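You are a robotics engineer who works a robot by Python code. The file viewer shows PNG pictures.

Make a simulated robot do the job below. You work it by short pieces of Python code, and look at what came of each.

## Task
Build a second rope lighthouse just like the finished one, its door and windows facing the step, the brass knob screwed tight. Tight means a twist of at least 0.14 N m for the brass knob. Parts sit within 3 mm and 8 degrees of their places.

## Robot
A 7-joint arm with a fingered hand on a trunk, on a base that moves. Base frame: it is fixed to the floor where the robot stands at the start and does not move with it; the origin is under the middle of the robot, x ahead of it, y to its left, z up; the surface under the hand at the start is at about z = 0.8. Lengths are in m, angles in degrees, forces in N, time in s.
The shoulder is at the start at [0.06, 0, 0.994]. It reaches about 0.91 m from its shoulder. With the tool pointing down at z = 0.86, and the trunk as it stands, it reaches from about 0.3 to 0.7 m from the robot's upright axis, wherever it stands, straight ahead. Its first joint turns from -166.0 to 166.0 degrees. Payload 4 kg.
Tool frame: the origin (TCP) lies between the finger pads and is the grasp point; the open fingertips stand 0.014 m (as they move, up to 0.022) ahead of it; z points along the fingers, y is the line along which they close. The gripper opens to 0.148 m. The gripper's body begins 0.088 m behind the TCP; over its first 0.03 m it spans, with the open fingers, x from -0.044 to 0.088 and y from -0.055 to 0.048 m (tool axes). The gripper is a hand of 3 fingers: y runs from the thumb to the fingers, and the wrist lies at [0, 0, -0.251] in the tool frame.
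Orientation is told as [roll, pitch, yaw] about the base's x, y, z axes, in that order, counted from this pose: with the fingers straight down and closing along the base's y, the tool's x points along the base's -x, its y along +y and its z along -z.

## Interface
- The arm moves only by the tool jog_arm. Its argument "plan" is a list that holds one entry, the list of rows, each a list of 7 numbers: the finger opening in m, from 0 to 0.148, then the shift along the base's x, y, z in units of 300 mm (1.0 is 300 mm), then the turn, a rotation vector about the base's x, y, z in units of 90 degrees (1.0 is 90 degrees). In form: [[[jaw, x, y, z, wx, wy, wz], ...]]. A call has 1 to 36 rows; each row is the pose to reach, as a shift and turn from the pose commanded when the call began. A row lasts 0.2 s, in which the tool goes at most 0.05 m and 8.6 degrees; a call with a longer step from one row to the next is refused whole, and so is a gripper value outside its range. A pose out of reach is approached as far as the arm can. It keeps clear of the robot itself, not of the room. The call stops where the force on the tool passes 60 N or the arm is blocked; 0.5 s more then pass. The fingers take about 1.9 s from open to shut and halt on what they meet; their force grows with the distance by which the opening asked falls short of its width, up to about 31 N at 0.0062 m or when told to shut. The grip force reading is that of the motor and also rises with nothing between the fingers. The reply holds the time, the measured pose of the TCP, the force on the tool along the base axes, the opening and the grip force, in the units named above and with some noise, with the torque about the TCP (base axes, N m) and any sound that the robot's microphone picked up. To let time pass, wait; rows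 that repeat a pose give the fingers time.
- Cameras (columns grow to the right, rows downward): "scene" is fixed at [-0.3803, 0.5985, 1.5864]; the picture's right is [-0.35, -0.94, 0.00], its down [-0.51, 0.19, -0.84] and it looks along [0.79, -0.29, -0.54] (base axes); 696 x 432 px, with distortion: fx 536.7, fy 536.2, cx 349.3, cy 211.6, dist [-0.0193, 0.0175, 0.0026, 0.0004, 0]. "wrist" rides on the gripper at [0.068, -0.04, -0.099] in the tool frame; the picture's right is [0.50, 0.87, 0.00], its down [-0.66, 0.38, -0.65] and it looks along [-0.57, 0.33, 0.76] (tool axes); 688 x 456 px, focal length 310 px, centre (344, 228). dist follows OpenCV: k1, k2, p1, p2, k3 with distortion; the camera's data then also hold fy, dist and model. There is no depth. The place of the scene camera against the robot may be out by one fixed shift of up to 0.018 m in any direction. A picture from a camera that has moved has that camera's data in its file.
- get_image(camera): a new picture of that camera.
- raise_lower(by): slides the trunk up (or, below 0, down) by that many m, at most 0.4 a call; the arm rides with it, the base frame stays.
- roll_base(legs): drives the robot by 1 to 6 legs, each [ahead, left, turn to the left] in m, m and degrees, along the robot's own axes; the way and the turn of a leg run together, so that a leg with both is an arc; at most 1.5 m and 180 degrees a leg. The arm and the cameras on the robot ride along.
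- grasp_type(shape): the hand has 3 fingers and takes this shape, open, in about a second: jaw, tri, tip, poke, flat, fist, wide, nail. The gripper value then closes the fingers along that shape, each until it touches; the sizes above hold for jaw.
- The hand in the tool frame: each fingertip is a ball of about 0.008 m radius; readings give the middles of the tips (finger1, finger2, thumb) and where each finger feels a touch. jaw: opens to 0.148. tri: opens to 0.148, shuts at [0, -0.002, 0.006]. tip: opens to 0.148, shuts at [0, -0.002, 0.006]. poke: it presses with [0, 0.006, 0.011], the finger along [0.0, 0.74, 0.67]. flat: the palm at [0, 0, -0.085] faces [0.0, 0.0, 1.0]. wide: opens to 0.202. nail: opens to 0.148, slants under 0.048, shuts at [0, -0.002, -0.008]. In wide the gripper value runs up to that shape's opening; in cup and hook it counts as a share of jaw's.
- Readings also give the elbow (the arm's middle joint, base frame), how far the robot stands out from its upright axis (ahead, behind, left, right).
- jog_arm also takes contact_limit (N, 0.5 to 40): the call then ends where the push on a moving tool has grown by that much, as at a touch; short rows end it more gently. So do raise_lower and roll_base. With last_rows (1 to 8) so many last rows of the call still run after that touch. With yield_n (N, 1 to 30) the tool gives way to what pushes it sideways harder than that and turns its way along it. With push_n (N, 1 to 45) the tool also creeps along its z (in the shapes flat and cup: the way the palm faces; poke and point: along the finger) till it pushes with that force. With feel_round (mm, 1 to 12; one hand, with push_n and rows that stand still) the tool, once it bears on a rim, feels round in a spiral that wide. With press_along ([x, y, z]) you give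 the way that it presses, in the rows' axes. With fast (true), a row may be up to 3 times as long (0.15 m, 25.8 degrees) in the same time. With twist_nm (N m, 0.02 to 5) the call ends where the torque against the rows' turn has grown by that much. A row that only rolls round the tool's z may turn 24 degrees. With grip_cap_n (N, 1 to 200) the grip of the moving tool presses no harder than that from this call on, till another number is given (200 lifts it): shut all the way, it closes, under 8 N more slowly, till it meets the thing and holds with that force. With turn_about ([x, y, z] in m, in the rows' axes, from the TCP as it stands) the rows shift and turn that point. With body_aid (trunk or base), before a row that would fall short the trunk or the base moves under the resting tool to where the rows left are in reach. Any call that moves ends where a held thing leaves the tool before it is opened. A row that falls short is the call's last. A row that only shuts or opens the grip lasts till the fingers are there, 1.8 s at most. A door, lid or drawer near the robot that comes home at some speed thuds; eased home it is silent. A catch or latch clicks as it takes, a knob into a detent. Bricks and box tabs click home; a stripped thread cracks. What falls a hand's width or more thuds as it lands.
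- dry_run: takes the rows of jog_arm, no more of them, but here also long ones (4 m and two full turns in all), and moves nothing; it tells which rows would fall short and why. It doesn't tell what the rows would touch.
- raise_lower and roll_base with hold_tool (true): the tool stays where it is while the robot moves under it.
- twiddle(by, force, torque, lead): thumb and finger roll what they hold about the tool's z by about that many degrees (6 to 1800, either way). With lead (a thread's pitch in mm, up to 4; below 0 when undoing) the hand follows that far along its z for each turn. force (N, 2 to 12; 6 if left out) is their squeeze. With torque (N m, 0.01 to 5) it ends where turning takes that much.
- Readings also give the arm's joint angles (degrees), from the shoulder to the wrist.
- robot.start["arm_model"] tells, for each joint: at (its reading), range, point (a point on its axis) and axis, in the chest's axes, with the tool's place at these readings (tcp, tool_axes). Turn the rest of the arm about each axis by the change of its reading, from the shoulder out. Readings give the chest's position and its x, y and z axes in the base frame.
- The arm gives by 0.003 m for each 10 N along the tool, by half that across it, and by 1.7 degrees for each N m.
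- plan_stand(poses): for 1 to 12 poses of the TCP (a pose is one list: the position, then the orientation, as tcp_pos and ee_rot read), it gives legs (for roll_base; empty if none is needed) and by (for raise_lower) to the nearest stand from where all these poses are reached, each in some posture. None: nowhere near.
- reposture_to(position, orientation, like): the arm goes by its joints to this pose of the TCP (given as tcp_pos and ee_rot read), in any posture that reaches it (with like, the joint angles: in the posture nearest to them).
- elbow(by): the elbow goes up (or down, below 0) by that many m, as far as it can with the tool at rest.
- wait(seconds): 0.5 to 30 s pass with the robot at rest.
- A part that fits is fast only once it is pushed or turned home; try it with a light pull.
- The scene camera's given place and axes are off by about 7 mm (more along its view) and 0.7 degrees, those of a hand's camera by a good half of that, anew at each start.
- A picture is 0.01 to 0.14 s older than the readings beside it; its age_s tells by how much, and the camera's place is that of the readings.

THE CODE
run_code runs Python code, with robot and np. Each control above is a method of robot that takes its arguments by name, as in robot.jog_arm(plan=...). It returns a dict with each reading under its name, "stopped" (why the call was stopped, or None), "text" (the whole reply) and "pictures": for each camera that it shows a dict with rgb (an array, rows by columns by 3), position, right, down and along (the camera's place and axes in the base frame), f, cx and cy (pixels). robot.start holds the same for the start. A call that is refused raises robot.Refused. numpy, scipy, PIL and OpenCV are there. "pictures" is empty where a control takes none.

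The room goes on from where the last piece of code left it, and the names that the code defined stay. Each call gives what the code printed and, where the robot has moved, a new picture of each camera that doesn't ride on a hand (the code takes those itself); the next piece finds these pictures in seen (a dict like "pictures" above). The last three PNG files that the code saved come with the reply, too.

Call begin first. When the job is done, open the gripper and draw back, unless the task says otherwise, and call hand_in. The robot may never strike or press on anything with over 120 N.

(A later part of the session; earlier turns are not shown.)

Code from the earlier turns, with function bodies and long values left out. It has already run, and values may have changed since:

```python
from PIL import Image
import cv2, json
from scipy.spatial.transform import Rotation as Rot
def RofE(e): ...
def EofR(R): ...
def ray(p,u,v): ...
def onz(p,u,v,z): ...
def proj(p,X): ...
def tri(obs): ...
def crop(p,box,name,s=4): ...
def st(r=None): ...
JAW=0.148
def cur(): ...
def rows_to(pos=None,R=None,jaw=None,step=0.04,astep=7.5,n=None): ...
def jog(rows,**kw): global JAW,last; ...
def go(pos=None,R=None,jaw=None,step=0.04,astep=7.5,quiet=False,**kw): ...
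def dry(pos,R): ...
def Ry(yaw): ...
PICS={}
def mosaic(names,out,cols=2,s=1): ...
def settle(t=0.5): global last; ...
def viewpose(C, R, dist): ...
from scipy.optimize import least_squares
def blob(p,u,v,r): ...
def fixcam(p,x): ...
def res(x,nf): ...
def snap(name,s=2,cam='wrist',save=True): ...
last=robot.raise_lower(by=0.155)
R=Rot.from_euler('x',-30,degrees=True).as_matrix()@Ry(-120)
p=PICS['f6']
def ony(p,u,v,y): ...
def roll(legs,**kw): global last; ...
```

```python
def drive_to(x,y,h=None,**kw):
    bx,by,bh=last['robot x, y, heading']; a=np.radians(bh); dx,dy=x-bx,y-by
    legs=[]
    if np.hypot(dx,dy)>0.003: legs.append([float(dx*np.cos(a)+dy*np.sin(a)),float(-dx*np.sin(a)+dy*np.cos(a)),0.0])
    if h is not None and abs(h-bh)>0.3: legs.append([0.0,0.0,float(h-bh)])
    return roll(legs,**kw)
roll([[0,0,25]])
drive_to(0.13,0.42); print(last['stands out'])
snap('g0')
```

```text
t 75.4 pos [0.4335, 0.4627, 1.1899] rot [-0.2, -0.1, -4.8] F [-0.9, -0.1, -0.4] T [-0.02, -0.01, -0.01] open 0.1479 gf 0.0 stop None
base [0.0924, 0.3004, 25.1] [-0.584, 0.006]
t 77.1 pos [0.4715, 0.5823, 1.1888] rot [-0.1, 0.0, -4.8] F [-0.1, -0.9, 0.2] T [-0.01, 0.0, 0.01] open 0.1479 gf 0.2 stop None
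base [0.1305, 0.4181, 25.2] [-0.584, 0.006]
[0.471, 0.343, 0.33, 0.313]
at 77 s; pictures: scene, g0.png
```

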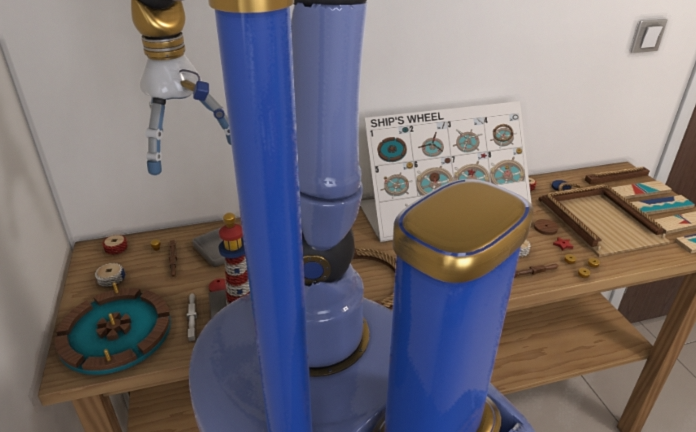

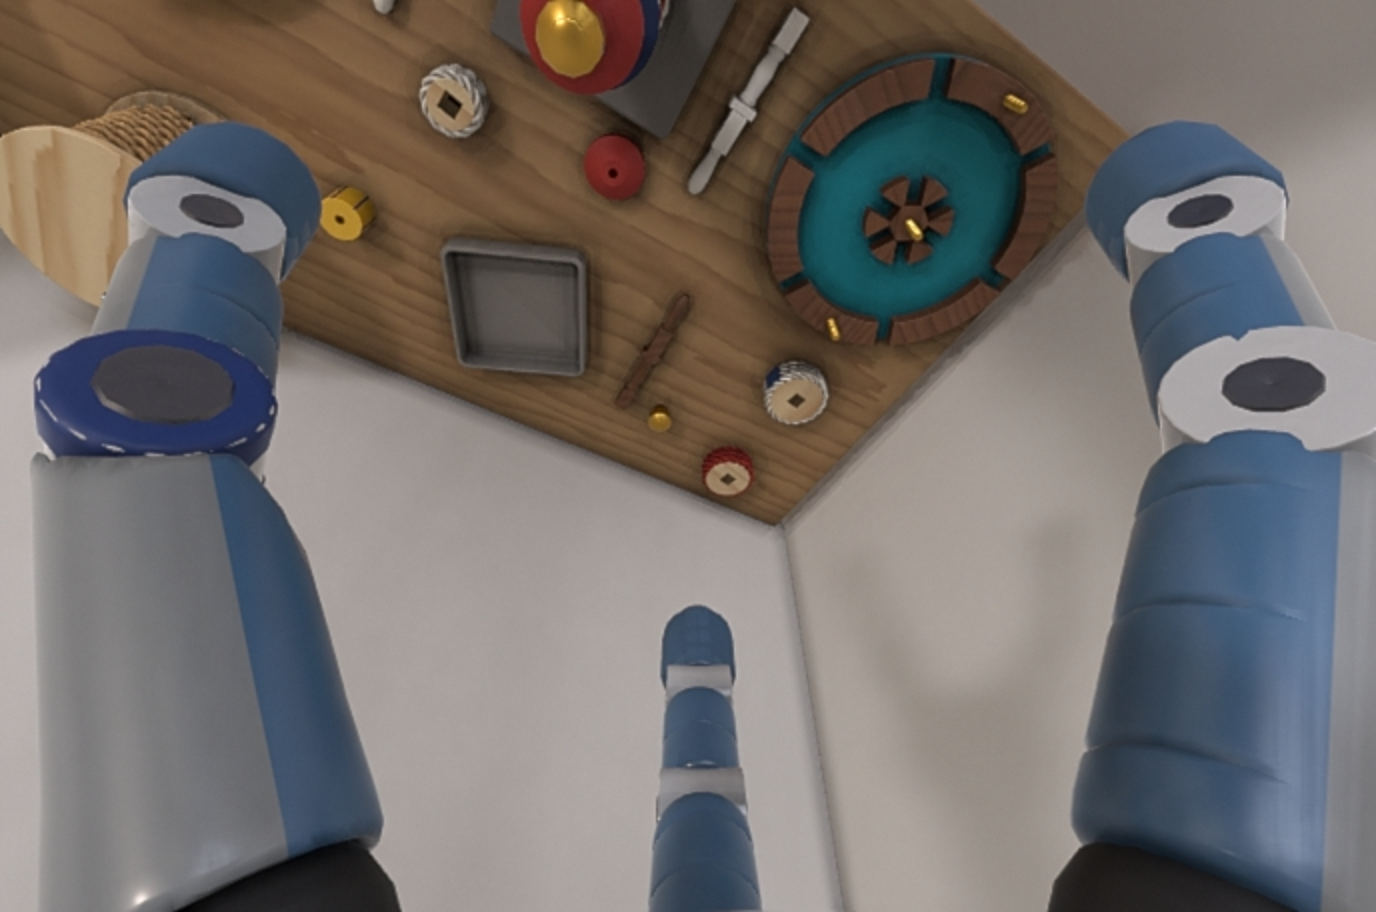

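```python
go([0.30,0.72,1.19],Ry(60))
go([0.25,0.72,1.15],Ry(140)); settle(); snap('g1'); print(last['joint angles'])
```

```text
t 79.3 pos [0.2982, 0.7202, 1.1905] rot [-0.1, 0.1, 60.0] F [0.5, 0.1, 0.7] T [-0.01, 0.02, 0.0] open 0.1479 gf 0.0 stop None
t 82.0 pos [0.252, 0.7199, 1.1505] rot [0.3, 0.0, 140.3] F [0.4, 0.2, 0.2] T [0.0, 0.01, 0.02] open 0.1479 gf 0.0 stop None
[-79.9, -12.7, -25.4, 122.7, -5.6, 69.2, -147.8]
at 82 s; pictures: scene, g1.png
```

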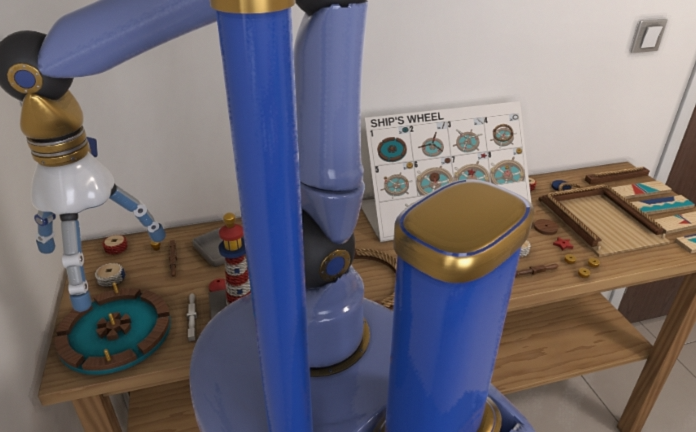

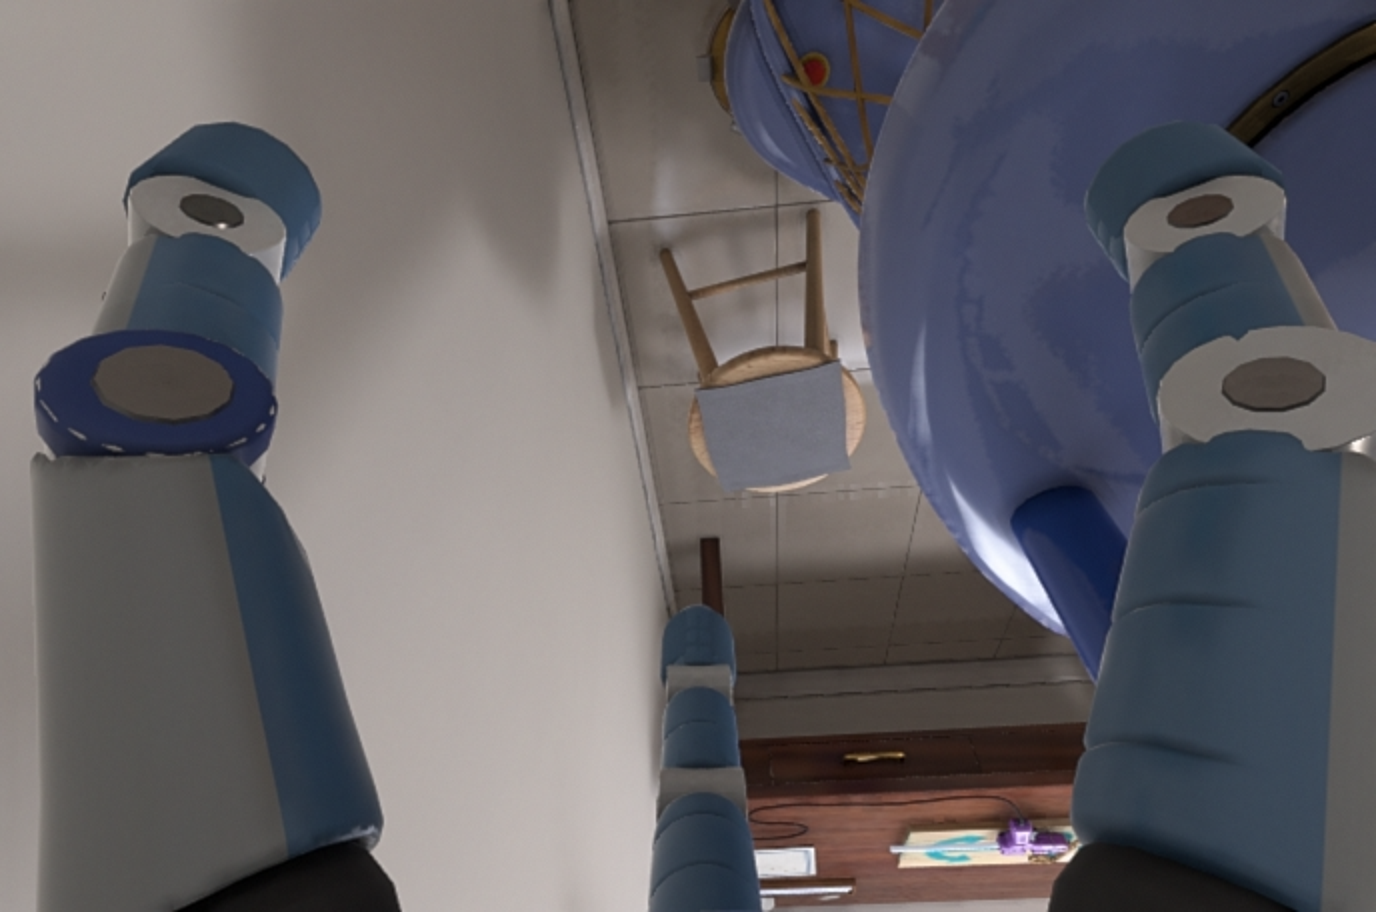

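```python
p=PICS['g1']; print(onz(p,812/2,212/2,0).round(3),[onz(p,u/2,v/2,0.2).round(3) for u,v in[(840,208),(790,180),(858,228)]])
go([0.36,0.70,1.19],Ry(60))
go([0.50,0.60,1.19],Ry(0))
drive_to(0.143,0.475)
go([0.60,0.70,1.10],Ry(0))
go([0.63,0.72,0.97],Ry(0)); settle(); snap('h0'); print(last['joint angles'],last['elbow'])
go([0.63,0.70,0.97],Ry(-60)); settle(); snap('h1'); print(last['joint angles'],last['elbow'])
go([0.63,0.66,0.97],Ry(-130)); settle(); snap('h2'); print(last['joint angles'],last['elbow'],last['trunk travel left (down, up)'])
```

```text
[-0.151  0.532  0.   ] [array([-0.076,  0.514,  0.2  ]), array([-0.017,  0.593,  0.2  ]), array([-0.115,  0.484,  0.2  ])]
t 85.1 pos [0.3602, 0.7013, 1.1897] rot [-0.2, 0.0, 59.9] F [0.3, 0.6, -0.5] T [-0.04, -0.02, 0.01] open 0.1479 gf 0.0 stop None
t 87.2 pos [0.5003, 0.5978, 1.191] rot [0.3, -0.1, -0.2] F [-0.2, -0.4, -0.9] T [-0.03, 0.04, 0.02] open 0.1479 gf 0.0 stop None
t 88.5 pos [0.5138, 0.6559, 1.1916] rot [0.0, -0.1, -0.1] F [0.8, 0.1, 0.5] T [0.0, 0.04, 0.0] open 0.1479 gf 0.0 stop None
base [0.1399, 0.4765, 25.4] [-0.584, 0.006]
t 89.8 pos [0.599, 0.6982, 1.098] rot [-0.1, 0.2, -0.2] F [0.5, 0.4, -0.2] T [-0.01, 0.03, -0.03] open 0.1479 gf 0.1 stop None
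t 91.1 pos [0.628, 0.7217, 0.9708] rot [0.0, 0.1, -0.2] F [-0.3, 0.3, -0.4] T [-0.02, -0.02, -0.01] open 0.1479 gf 0.0 stop None
[-26.3, 38.6, -34.4, 97.1, 26.3, 52.5, -83.2] [0.3548, 0.6751, 1.3914]
t 93.6 pos [0.631, 0.6996, 0.9716] rot [0.2, -0.1, -59.6] F [-0.8, -0.5, -0.1] T [0.01, 0.04, 0.05] open 0.1479 gf 0.0 stop None
[-33.2, 42.7, -48.0, 99.1, 37.6, 55.6, -34.6] [0.3474, 0.6975, 1.381]
t 96.4 pos [0.63, 0.661, 0.9698] rot [-0.2, 0.2, -130.0] F [0.2, 0.3, -0.2] T [0.02, 0.02, 0.01] open 0.1479 gf 0.1 stop None
[-38.3, 49.1, -62.9, 103.0, 50.4, 61.1, 21.3] [0.341, 0.7255, 1.3572] [-0.584, 0.006]
at 97 s; pictures: scene, h0.png, h1.png, h2.png
```

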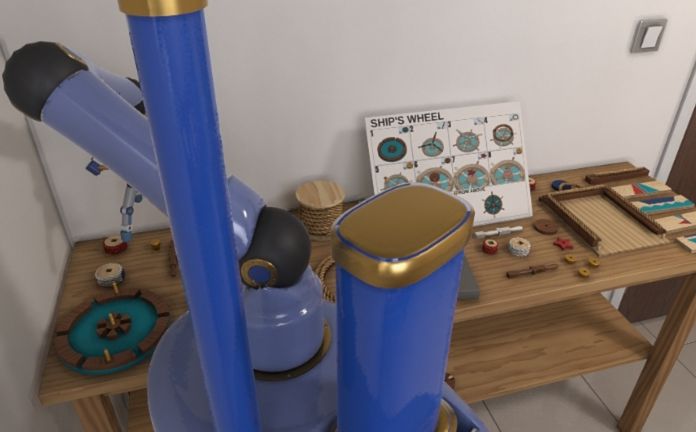

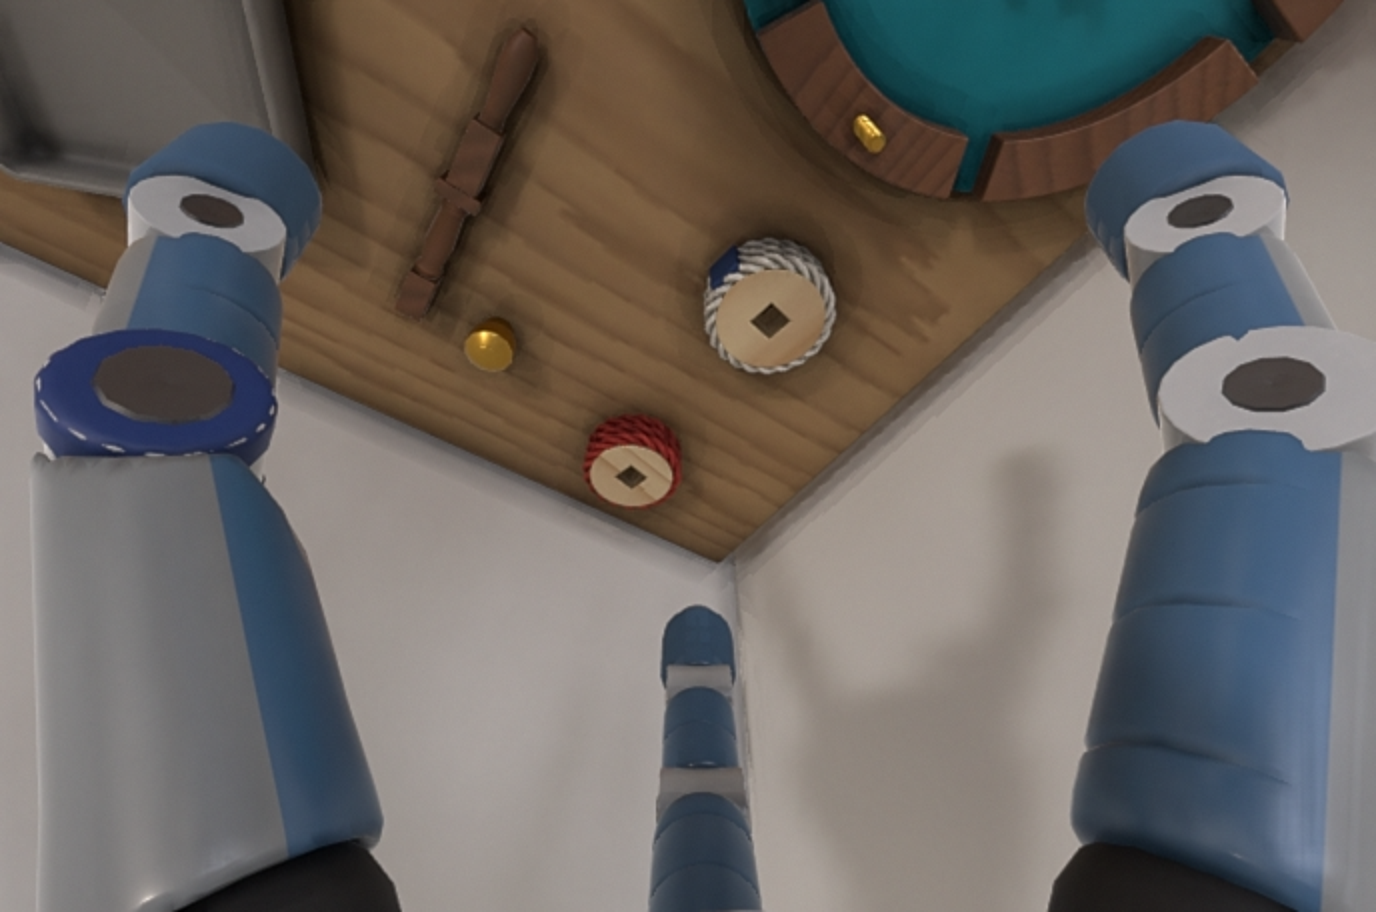

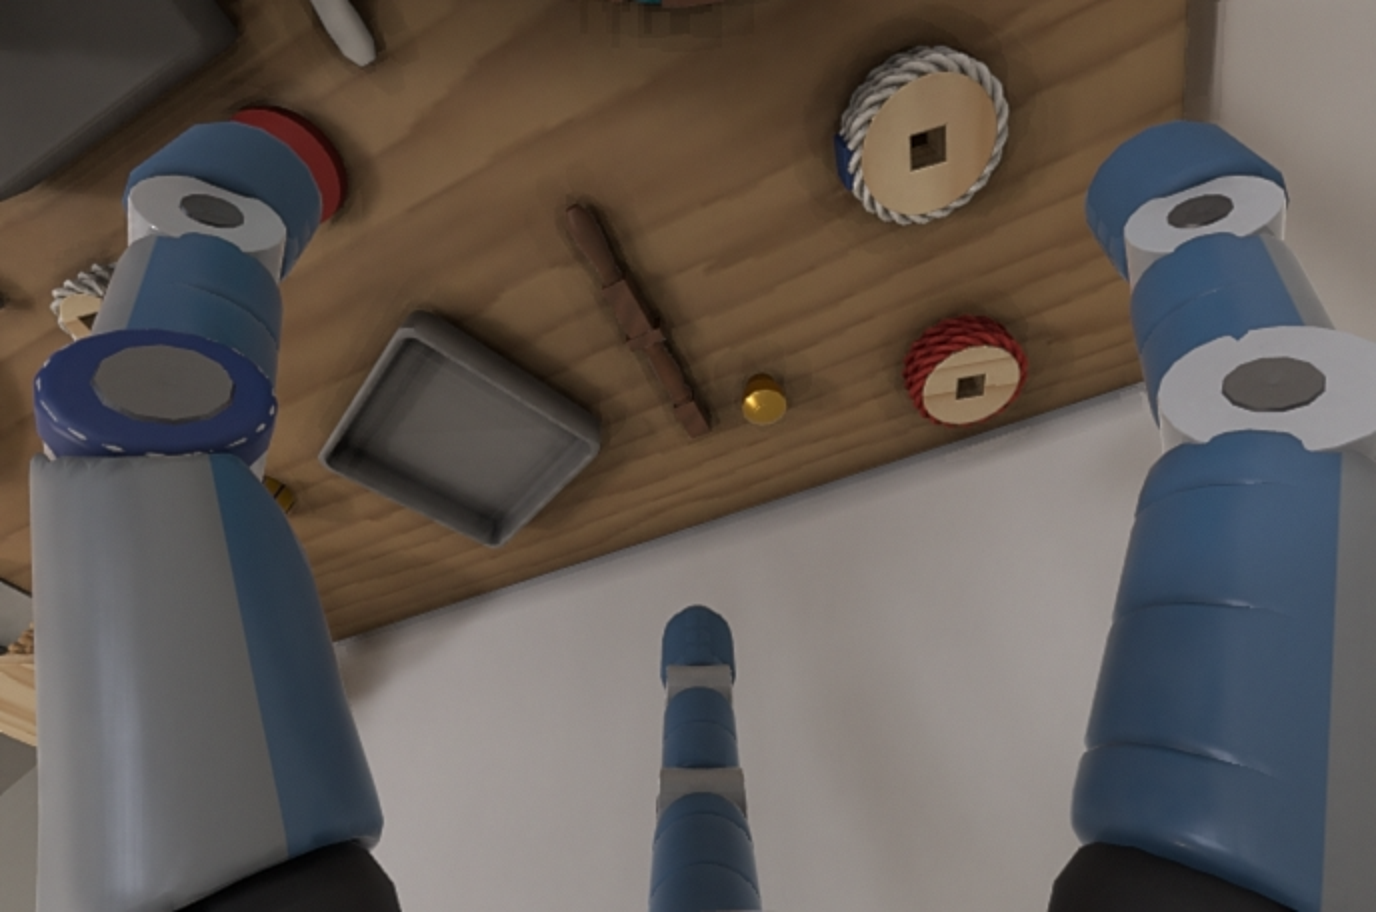

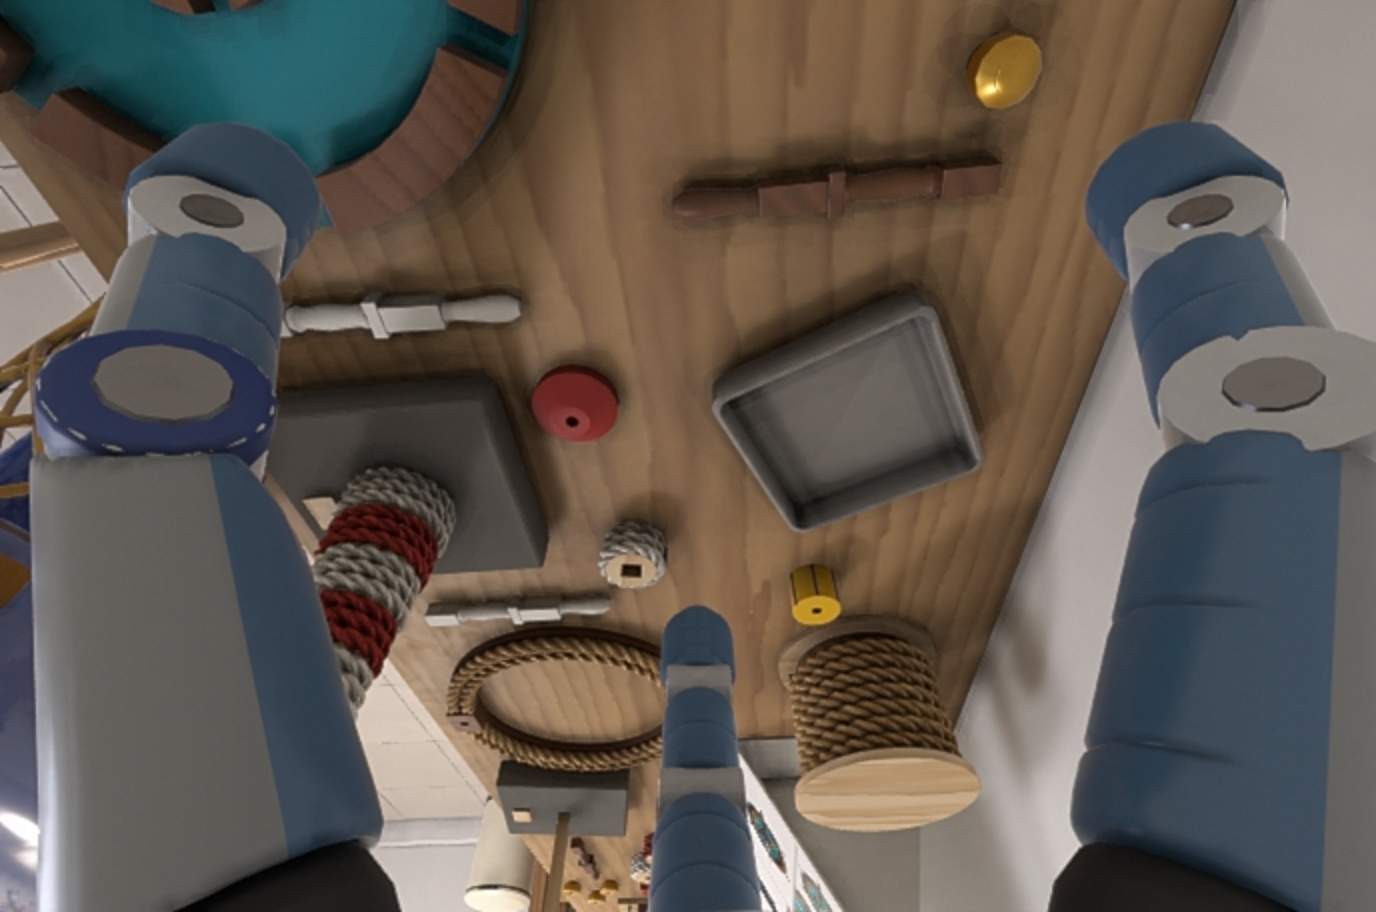

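```python
def rect(p,c,half=0.035,res=0.0001,R=None):
    # plan view: up=+x, left=+y
    n=int(round(2*half/res)); t=(np.arange(n)-(n-1)/2)*res
    X=-t[:,None]*np.ones((1,n)); Y=-t[None,:]*np.ones((n,1))
    L=np.stack([X,Y,0*X],-1).reshape(-1,3)
    if R is not None: L=L@R.T
    uv=proj(p,L+np.array(c)).reshape(n,n,2).astype(np.float32)
    return cv2.remap(p['rgb'],uv[...,0],uv[...,1],cv2.INTER_CUBIC)
def rects(items,out,half=0.035,res=0.00015,cols=3,gain=1.0):
    ims=[]
    for k,c in items:
        im=np.clip(rect(PICS[k],c,half,res)*gain,0,255).astype(np.uint8).copy(); n=im.shape[0]
        for r in np.arange(0.01,half,0.01):
            for a in range(0,360,15):
                x=(n-1)/2+r/res*np.cos(np.radians(a)); y=(n-1)/2+r/res*np.sin(np.radians(a)); cv2.circle(im,(int(round(x)),int(round(y))),1,(0,255,0),-1)
        cv2.drawMarker(im,(n//2,n//2),(0,255,255),cv2.MARKER_CROSS,8,1); cv2.putText(im,k,(5,15),0,0.5,(0,255,255),1); ims.append(im)
    while len(ims)%cols: ims.append(np.zeros_like(ims[0]))
    Image.fromarray(np.vstack([np.hstack(ims[i:i+cols]) for i in range(0,len(ims),cols)])).save(out)
def T2(*a): return tri([(PICS[k],u/2,v/2) for k,u,v in a])
wD,r=T2(('h0',770,319),('h1',927,148),('g0',796,400));print(wD,r)
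rL,r=T2(('h0',631,477),('h1',970,386),('g0',727,479));print(rL,r)
kn,r=T2(('h0',489,349),('h1',764,404),('h2',1006,72));print(kn,r)
print('roof',T2(('g0',613,173),('h2',571,421)));print('wS',T2(('g0',449,105),('h2',631,570),('f2',683,507)));print('lant',T2(('g0',340,219),('h2',816,610),('f2',627,583)))
print('knobtop model',T2(('g0',570,35),('f2',831,654)))
rects([('h0',wD),('h1',wD),('g0',wD),('h0',rL),('h1',rL),('g0',rL)],'a.png')
print([onz(PICS['h1'],u/2,v/2,.8).round(3) for u,v in[(340,640),(740,515),(1140,385),(1185,20),(1183,110)]],[onz(PICS['h0'],u/2,v/2,.8).round(3) for u,v in[(720,562),(1080,245)]])
```

```text
[0.66420357 0.78079497 0.81856412] [array([-1.3,  1.4]), array([-1. ,  0.6]), array([ 1. , -0.5])]
[0.78499267 0.77115119 0.81243834] [array([-1.2,  0.6]), array([ 0.4, -0.4]), array([ 0.4, -0.3])]
[0.74681428 0.67688217 0.80862057] [array([-1.1,  0.5]), array([-0.2, -0.1]), array([-0.9, -1.3])]
roof (array([0.55174965, 0.55773886, 0.81550646]), [array([ 0.2, -0.1]), array([0.2, 0.1])])
wS (array([0.55579908, 0.44457848, 0.82094035]), [array([0.5, 0. ]), array([-0.1, -0.1]), array([-0.4,  0.2])])
lant (array([0.66540203, 0.38630728, 0.82331312]), [array([0.1, 0.4]), array([-0.4, -0.2]), array([-0.2,  0.1])])
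knobtop model (array([0.44710183, 0.52581828, 1.03982738]), [array([1.2, 0.1]), array([-0.7,  0.2])])
[array([0.793, 0.3  , 0.8  ]), array([0.823, 0.626, 0.8  ]), array([0.84 , 0.849, 0.8  ]), array([0.676, 0.876, 0.8  ]), array([0.707, 0.874, 0.8  ])] [array([0.834, 0.862, 0.8  ]), array([0.573, 0.886, 0.8  ])]
at 97 s; pictures: a.png
```

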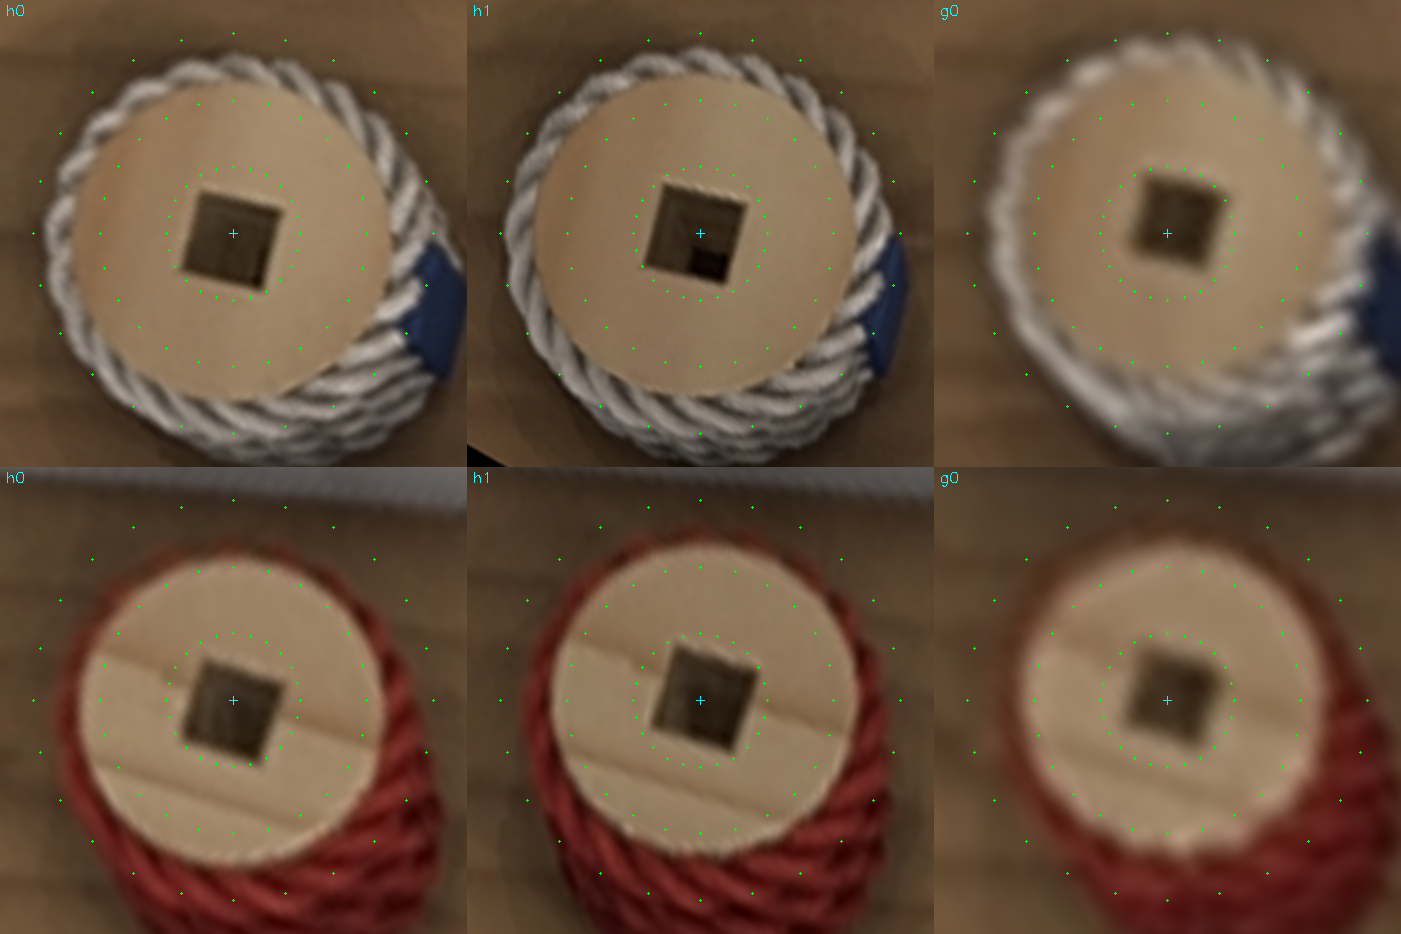

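```python
from scipy.ndimage import map_coordinates, gaussian_filter
def samp(g,p,X):
    uv=proj(p,X); return map_coordinates(g,[uv[:,1],uv[:,0]],order=1,mode='nearest')
def fitsq(p,c,yaw,size=0.0127,Rb=np.eye(3),fixsize=False,ch=None,rng=0.0012,g=None):
    # edge fit of a dark square hole on the plane through c (normal Rb z); returns centre,yaw,size
    if g is None: g=p['rgb'].astype(float).mean(2) if ch is None else p['rgb'][...,ch].astype(float)
    c=np.array(c,float); s=size
    for it in range(5):
        A=[];b=[]
        for k in range(4):
            a=np.radians(yaw+90*k); n=np.array([np.cos(a),np.sin(a),0]); t=np.array([-n[1],n[0],0])
            for q in np.linspace(-0.33,0.33,9)*s:
                rr=np.linspace(-rng,rng,41)
                L=(s/2+rr)[:,None]*n+q*t
                v=samp(g,p,c+L@Rb.T); d=np.gradient(gaussian_filter(v,1.5)); d=np.clip(d-0.35*d.max(),0,None)
                if d.sum()<=0: continue
                e=(d*rr).sum()/d.sum()
                A.append([n[0],n[1],-q,0.5]); b.append(e)
        A=np.array(A);b=np.array(b)
        x=least_squares(lambda x:A@x-b,np.zeros(4),loss='soft_l1',f_scale=1e-4,x_scale=[1e-3,1e-3,0.1,1e-3]).x
        c=c+Rb@np.array([x[0],x[1],0]); yaw+=np.degrees(x[2]); s+=x[3]
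    return c,yaw,s,float(np.std(A@x-b))
for k in('h0','h1'):
    for X in(wD,rL):
        uv=proj(PICS[k],X)[0]; c=onz(PICS[k],*uv,0.822); c,y,s,e=fitsq(PICS[k],c,-15,rng=0.002); print(k,c.round(4),round(y,1),round(s,4),round(e,5))
go([0.64,0.72,0.97],Ry(-40),jaw=0.085)
go([0.663,0.779,0.92],Ry(45)); settle(); snap('i0'); print(last['fingertips'],last['joint angles'],last['elbow'])
```

```text
h0 [0.6618 0.7798 0.822 ] -13.9 0.0124 6e-05
h0 [0.7751 0.7681 0.822 ] -18.2 0.0122 0.00011
h1 [0.6627 0.781  0.822 ] -14.1 0.0125 8e-05
h1 [0.7769 0.7693 0.822 ] -17.7 0.0125 0.00011
t 99.7 pos [0.6403, 0.719, 0.97] rot [0.1, -0.1, -39.9] F [0.9, 0.7, -0.6] T [0.0, 0.01, 0.02] open 0.0846 gf 0.1 stop None
t 102.6 pos [0.6627, 0.7798, 0.9206] rot [0.1, 0.3, 44.8] F [-0.5, 0.3, -0.8] T [0.02, -0.04, 0.01] open 0.0846 gf 0.1 stop None
[[0.0432, 0.0254, 0.0059], [-0.0438, 0.0251, 0.0064], [0.0003, -0.0502, 0.0051]] [-19.2, 49.6, -22.0, 82.4, 21.2, 52.3, -118.1] [0.4028, 0.6871, 1.3434]
at 103 s; pictures: scene, i0.png
```

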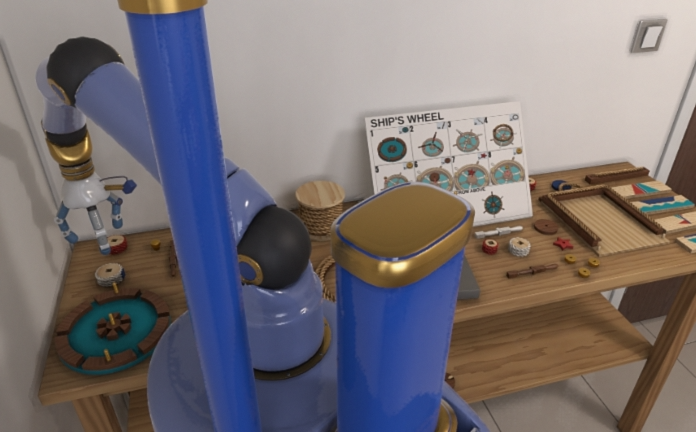

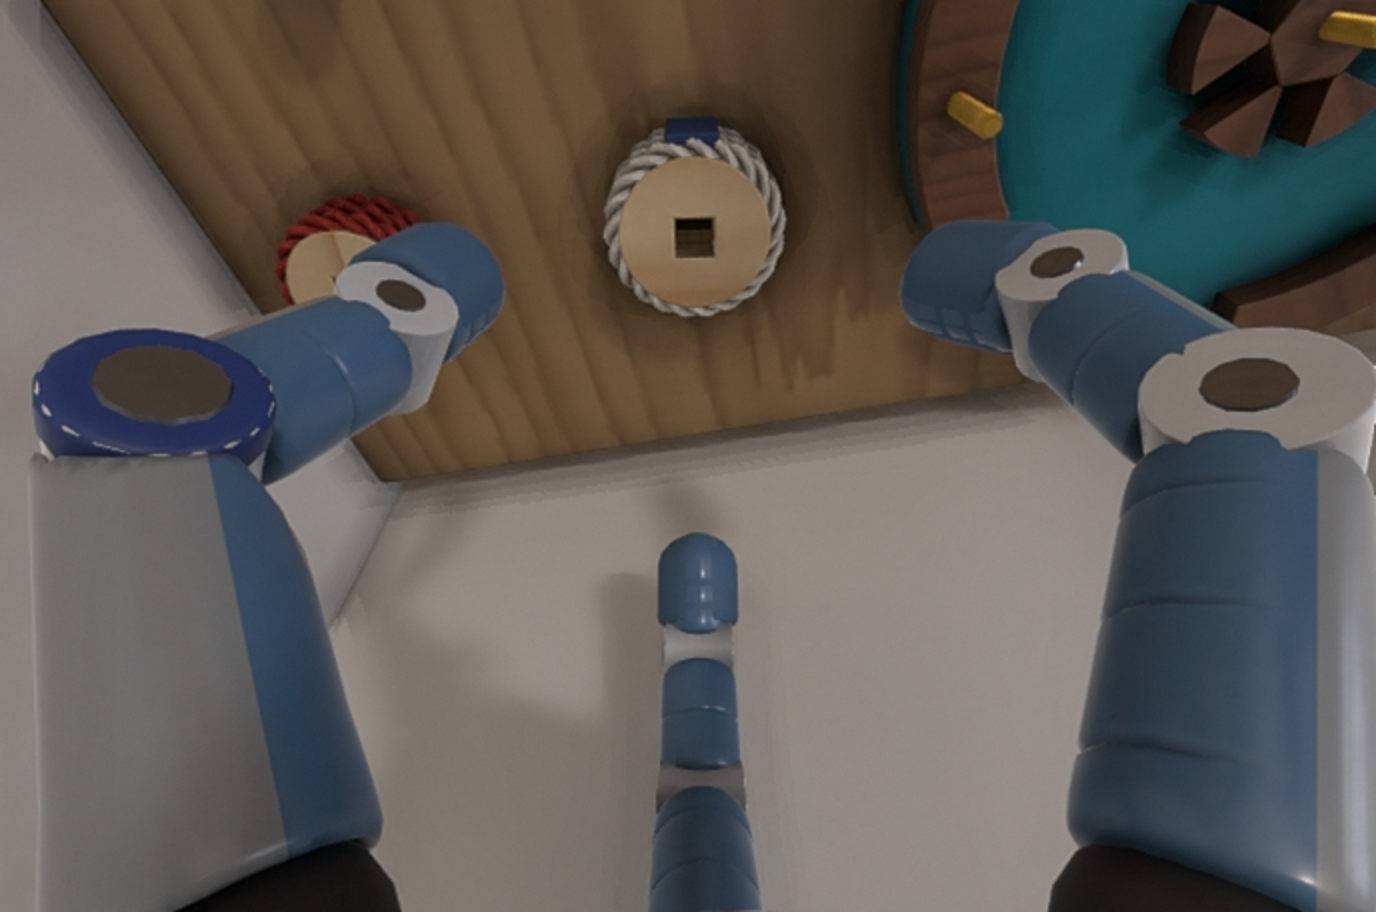

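```python
print('stud',T2(('h0',875,142),('i0',990,125),('g0',836,335)))
p=PICS['i0']
print('rim',[onz(p,u/2,v/2,z).round(3) for u,v,z in[(898,130,.81),(905,200,.81),(918,130,.822)]])
def toolcam(p):
    # camera of picture p expressed in the tool frame
    s=p['state']; R=RofE(s['ee_rot']); q=dict(p); q['position']=R.T@(p['position']-np.array(s['tcp_pos']))
    for k in('right','down','along'): q[k]=R.T@p[k]
    return q
tc=toolcam(p); print(tc['position'],tc['right'],tc['down'],tc['along'])
for n,(u,v) in dict(kn=(163,383),j2=(400,295)).items():
    o,d=ray(tc,u/2,v/2); print(n,o+d*(0.011-o[0])/d[0])
print(proj(tc,np.array(last['fingertips']))*2)
c,y,s,e=fitsq(p,onz(p,694/2,237/2,.822),-14); print(c,y,s,e)
go([c[0],c[1],0.86],Ry(46),jaw=0.074); settle(); p=snap('i1')
c1,y,s,e=fitsq(p,c,-14,rng=0.002); print(c1,y,s,e)
print(tri([(PICS['i0'],*proj(PICS['i0'],c)[0]),(p,*proj(p,c1)[0])]))
```

```text
stud (array([0.58248319, 0.76280166, 0.84510128]), [array([-1.5,  0.1]), array([0.4, 0.2]), array([ 0.5, -0. ])])
rim [array([0.596, 0.768, 0.81 ]), array([0.595, 0.79 , 0.81 ]), array([0.594, 0.766, 0.822])]
[ 0.0645373  -0.04078653 -0.09431349] [ 0.49677143  0.86789609 -0.00247315] [-0.65748054  0.37453248 -0.65378026] [-0.5664848   0.32642923  0.75659746]
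kn [ 0.011      -0.06742091 -0.04513438]
j2 [ 0.011      -0.05565369 -0.0150541 ]
[[951.79484561 304.8423889 ]
 [700.13940621 573.16450064]
 [457.62904218 305.84255583]]
[0.66309419 0.77866292 0.822     ] -14.553745856358935 0.012477820827587943 0.00011654737137175155
t 103.9 pos [0.6637, 0.777, 0.8597] rot [0.3, 0.0, 45.9] F [0.1, -0.1, 0.2] T [-0.04, 0.04, 0.03] open 0.0724 gf 0.2 stop None
[0.66247836 0.7780556  0.822     ] -14.330737900780791 0.012496347842344218 4.495726628613233e-05
(array([0.66317935, 0.78011517, 0.81827266]), [array([ 0.4, -0. ]), array([-0.5,  0. ])])
at 104 s; pictures: scene, i1.png
```

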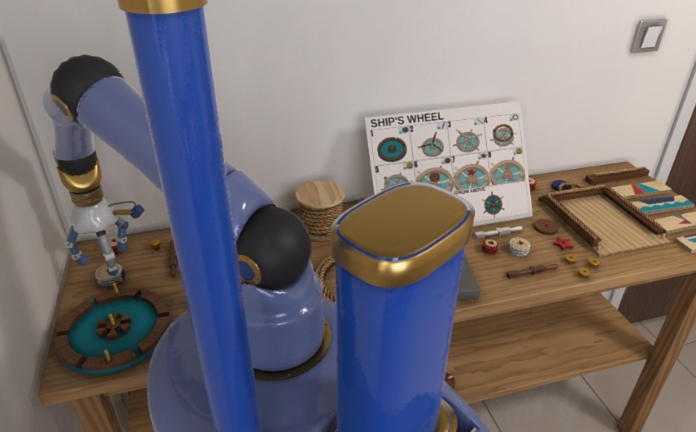

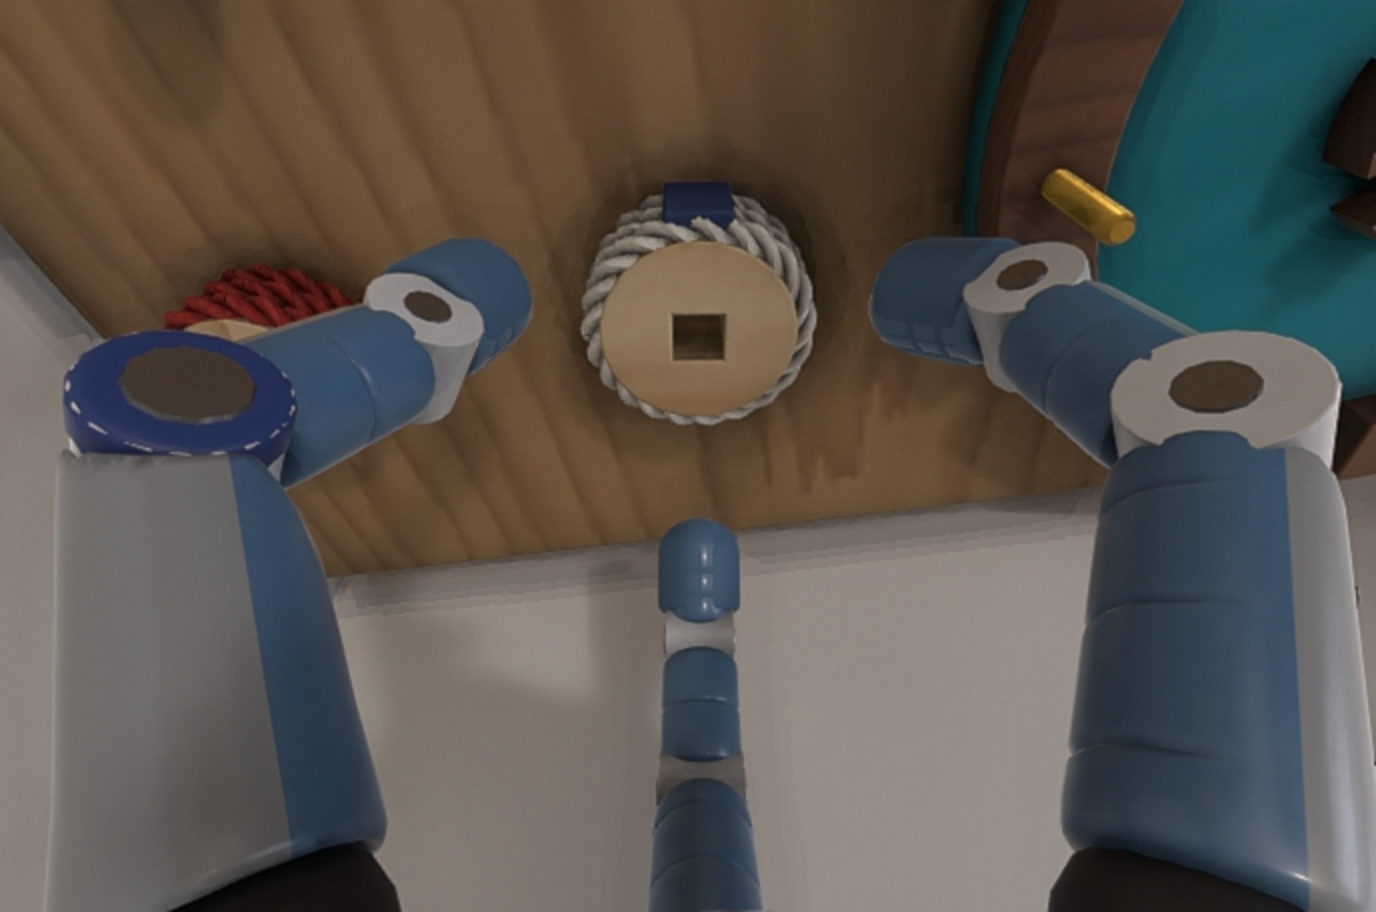

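```python
go([0.6627,0.7788,0.835],Ry(45.6)); settle(); st()
go([0.6627,0.7788,0.825],Ry(45.6)); settle(); st()
go([0.6627,0.7788,0.808],Ry(45.6),step=0.002,contact_limit=2.5); print(last['text']); settle(); st(); print(last['mean force'])
p=snap('i2')
```

```text
t 105.0 pos [0.6616, 0.78, 0.8349] rot [-0.5, 0.1, 45.9] F [0.2, -0.6, -0.5] T [0.01, -0.01, -0.03] open 0.0736 gf 0.0 stop None
t 105.5 pos [0.6617, 0.7802, 0.8348] rot [-0.5, 0.1, 45.9] F [0.2, 0.2, 0.1] T [0.02, 0.02, 0.0] open 0.0736 gf 0.1 stop None
t 106.2 pos [0.6641, 0.7773, 0.8239] rot [0.3, -0.1, 45.4] F [-0.4, 0.2, -0.1] T [0.01, 0.02, 0.01] open 0.0736 gf 0.1 stop None
t 106.7 pos [0.6645, 0.7784, 0.8245] rot [0.1, -0.1, 45.6] F [-0.7, 0.0, 0.2] T [0.03, -0.01, 0.03] open 0.0736 gf 0.1 stop None
t 108.6 pos [0.6635, 0.7791, 0.8145] rot [0.1, -0.1, 45.6] F [0.1, 0.2, 0.1] T [0.03, 0.05, -0.02] open 0.0739 gf 0.0 stop stopped in row 7: the force on the tool changed by as much as was asked; the commanded pose now lies on the row's line, as far along as the tool got
clock: 108.6
tcp_pos: [0.6635, 0.7791, 0.8145]
ee_rot: [0.1, -0.1, 45.6]
contact_force: [0.1, 0.2, 0.1]
wrist_torque: [0.03, 0.05, -0.02]
opening: 0.0739
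grasp_force: 0.0
shape: jaw
fingertips: [[0.0397, 0.0228, 0.006], [-0.039, 0.0212, 0.0065], [0.0002, -0.0453, 0.0061]]
touch: [[0.0407, 0.0186, 0.0145], [-0.0393, 0.0204, 0.0145], -]
joint angles: [-16.5, 60.5, -17.9, 81.1, 23.9, 42.2, -121.0]
elbow: [0.4388, 0.7033, 1.2833]
joints allow a turn about the tool's z of: [310.0, -100.0]
trunk travel left (down, up): [-0.582, 0.008]
robot x, y, heading: [0.1399, 0.4763, 25.4]
stands out: [0.657, 0.337, 0.331, 0.311]
chest position: [0.1403, 0.4785, 1.1465]
chest axes: [[0.9042, 0.4272, -0.0001], [-0.4272, 0.9042, -0.0001], [0.0, 0.0001, 1.0]]
stopped in row 7: the force on the tool changed by as much as was asked; the commanded pose now lies on the row's line, as far along as the tool got
t 109.1 pos [0.6635, 0.7792, 0.8149] rot [0.4, -0.1, 45.6] F [-0.1, 0.7, 1.7] T [-0.04, 0.08, -0.03] open 0.0738 gf 0.0 stop None
[0.19, 0.05, 1.4]
at 109 s; pictures: scene, i2.png
```

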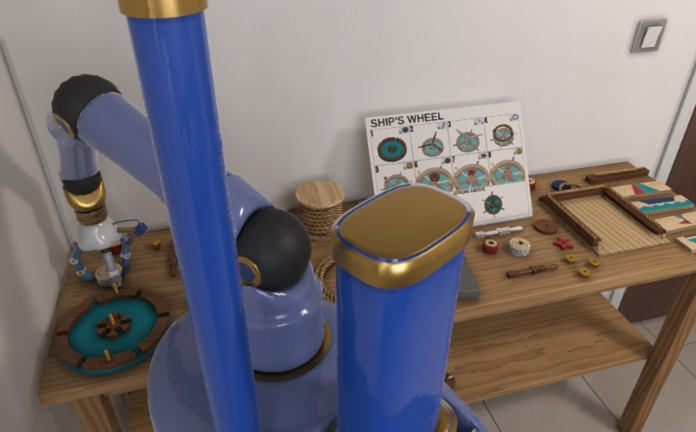

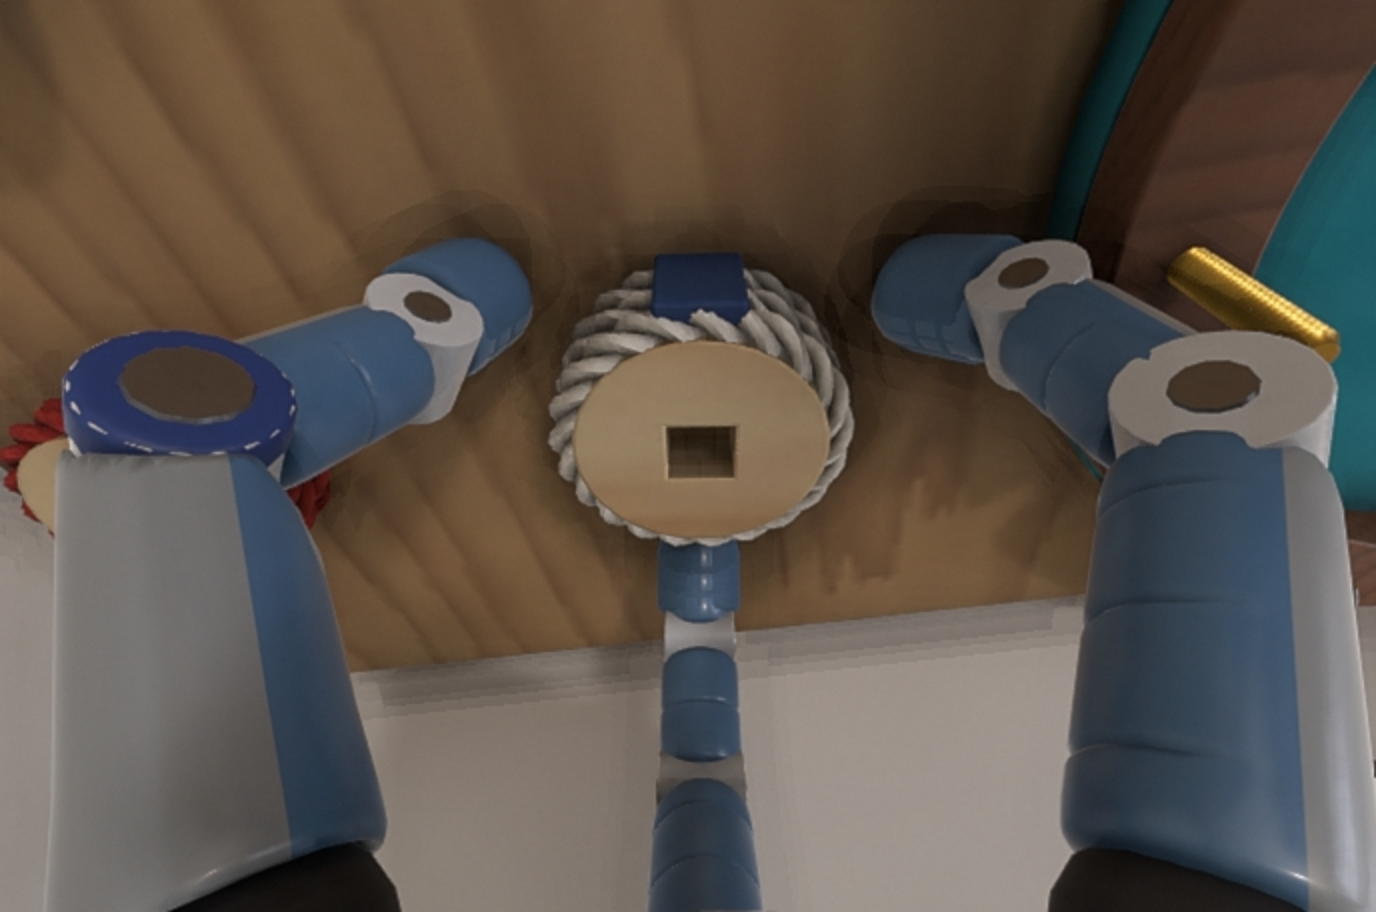

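```python
def rel(d=(0,0,0),rv=(0,0,0),n=1,jaw=None,hold=0,**kw):
    j=JAW if jaw is None else jaw
    rows=[[j]+list(np.array(d)*(i/n)/0.3)+list(np.array(rv)*(i/n)/90) for i in range(1,n+1)]
    rows+= [rows[-1]]*hold
    return jog(rows,**kw)
def full(): print({k:last[k] for k in last if k in('fingertips','touch','mean force','sound','sounds','joint angles','joints allow a turn about the tool\'s z of','elbow')})
rel((0,0,0.0035),n=1,hold=1); st()
p=snap('i3',save=False); print(fitsq(p,c,-14,rng=0.002))
rel(jaw=0.0,n=1,hold=2,grip_cap_n=10); st(); full()
p=snap('i4',save=False); print(fitsq(p,c,-14,rng=0.002))
rel((0,0,0.03),n=4,hold=1); st(); full()
snap('i5')
```

```text
t 109.6 pos [0.6634, 0.7786, 0.8178] rot [0.2, -0.1, 45.5] F [-0.3, -0.8, -0.3] T [0.04, -0.03, 0.01] open 0.074 gf 0.1 stop None
(array([0.66372008, 0.77896558, 0.822     ]), np.float64(-13.77338108237125), np.float64(0.012626408102263188), 3.757852269896559e-05)
t 111.1 pos [0.6634, 0.7786, 0.8178] rot [0.2, -0.1, 45.5] F [-0.6, 0.1, -0.4] T [-0.02, -0.02, -0.02] open 0.0521 gf 10.2 stop None
{'mean force': [0.17, -0.04, 0.15], 'fingertips': [[0.0298, 0.0169, 0.0063], [-0.0305, 0.0172, 0.0061], [-0.0003, -0.0316, 0.0065]], 'touch': [[0.0251, 0.015, 0.0062], [-0.0251, 0.0149, 0.0058], [0.0005, -0.0274, 0.0066]], 'joint angles': [-16.6, 60.1, -17.9, 81.2, 23.8, 42.4, -120.9], 'elbow': [0.4333, 0.7028, 1.2844], "joints allow a turn about the tool's z of": [310.0, -100.0]}
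(array([0.66194353, 0.77956448, 0.822     ]), np.float64(-12.225342072265587), np.float64(0.01268659843792084), 4.24768748380691e-05)
t 112.5 pos [0.6628, 0.7788, 0.8484] rot [0.2, -0.1, 45.5] F [-0.6, 0.2, -0.2] T [0.01, 0.04, 0.0] open 0.0519 gf 10.6 stop None
{'fingertips': [[0.0298, 0.0169, 0.0063], [-0.0305, 0.0172, 0.0061], [-0.0003, -0.0316, 0.0065]], 'touch': [[0.025, 0.0145, 0.0065], [-0.0249, 0.0158, 0.006], [-0.0007, -0.0267, 0.0056]], 'joint angles': [-17.0, 56.3, -18.5, 82.4, 22.5, 44.9, -120.0], 'elbow': [0.4239, 0.6964, 1.3036], "joints allow a turn about the tool's z of": [320.0, -100.0]}
at 113 s; pictures: scene, i5.png
```

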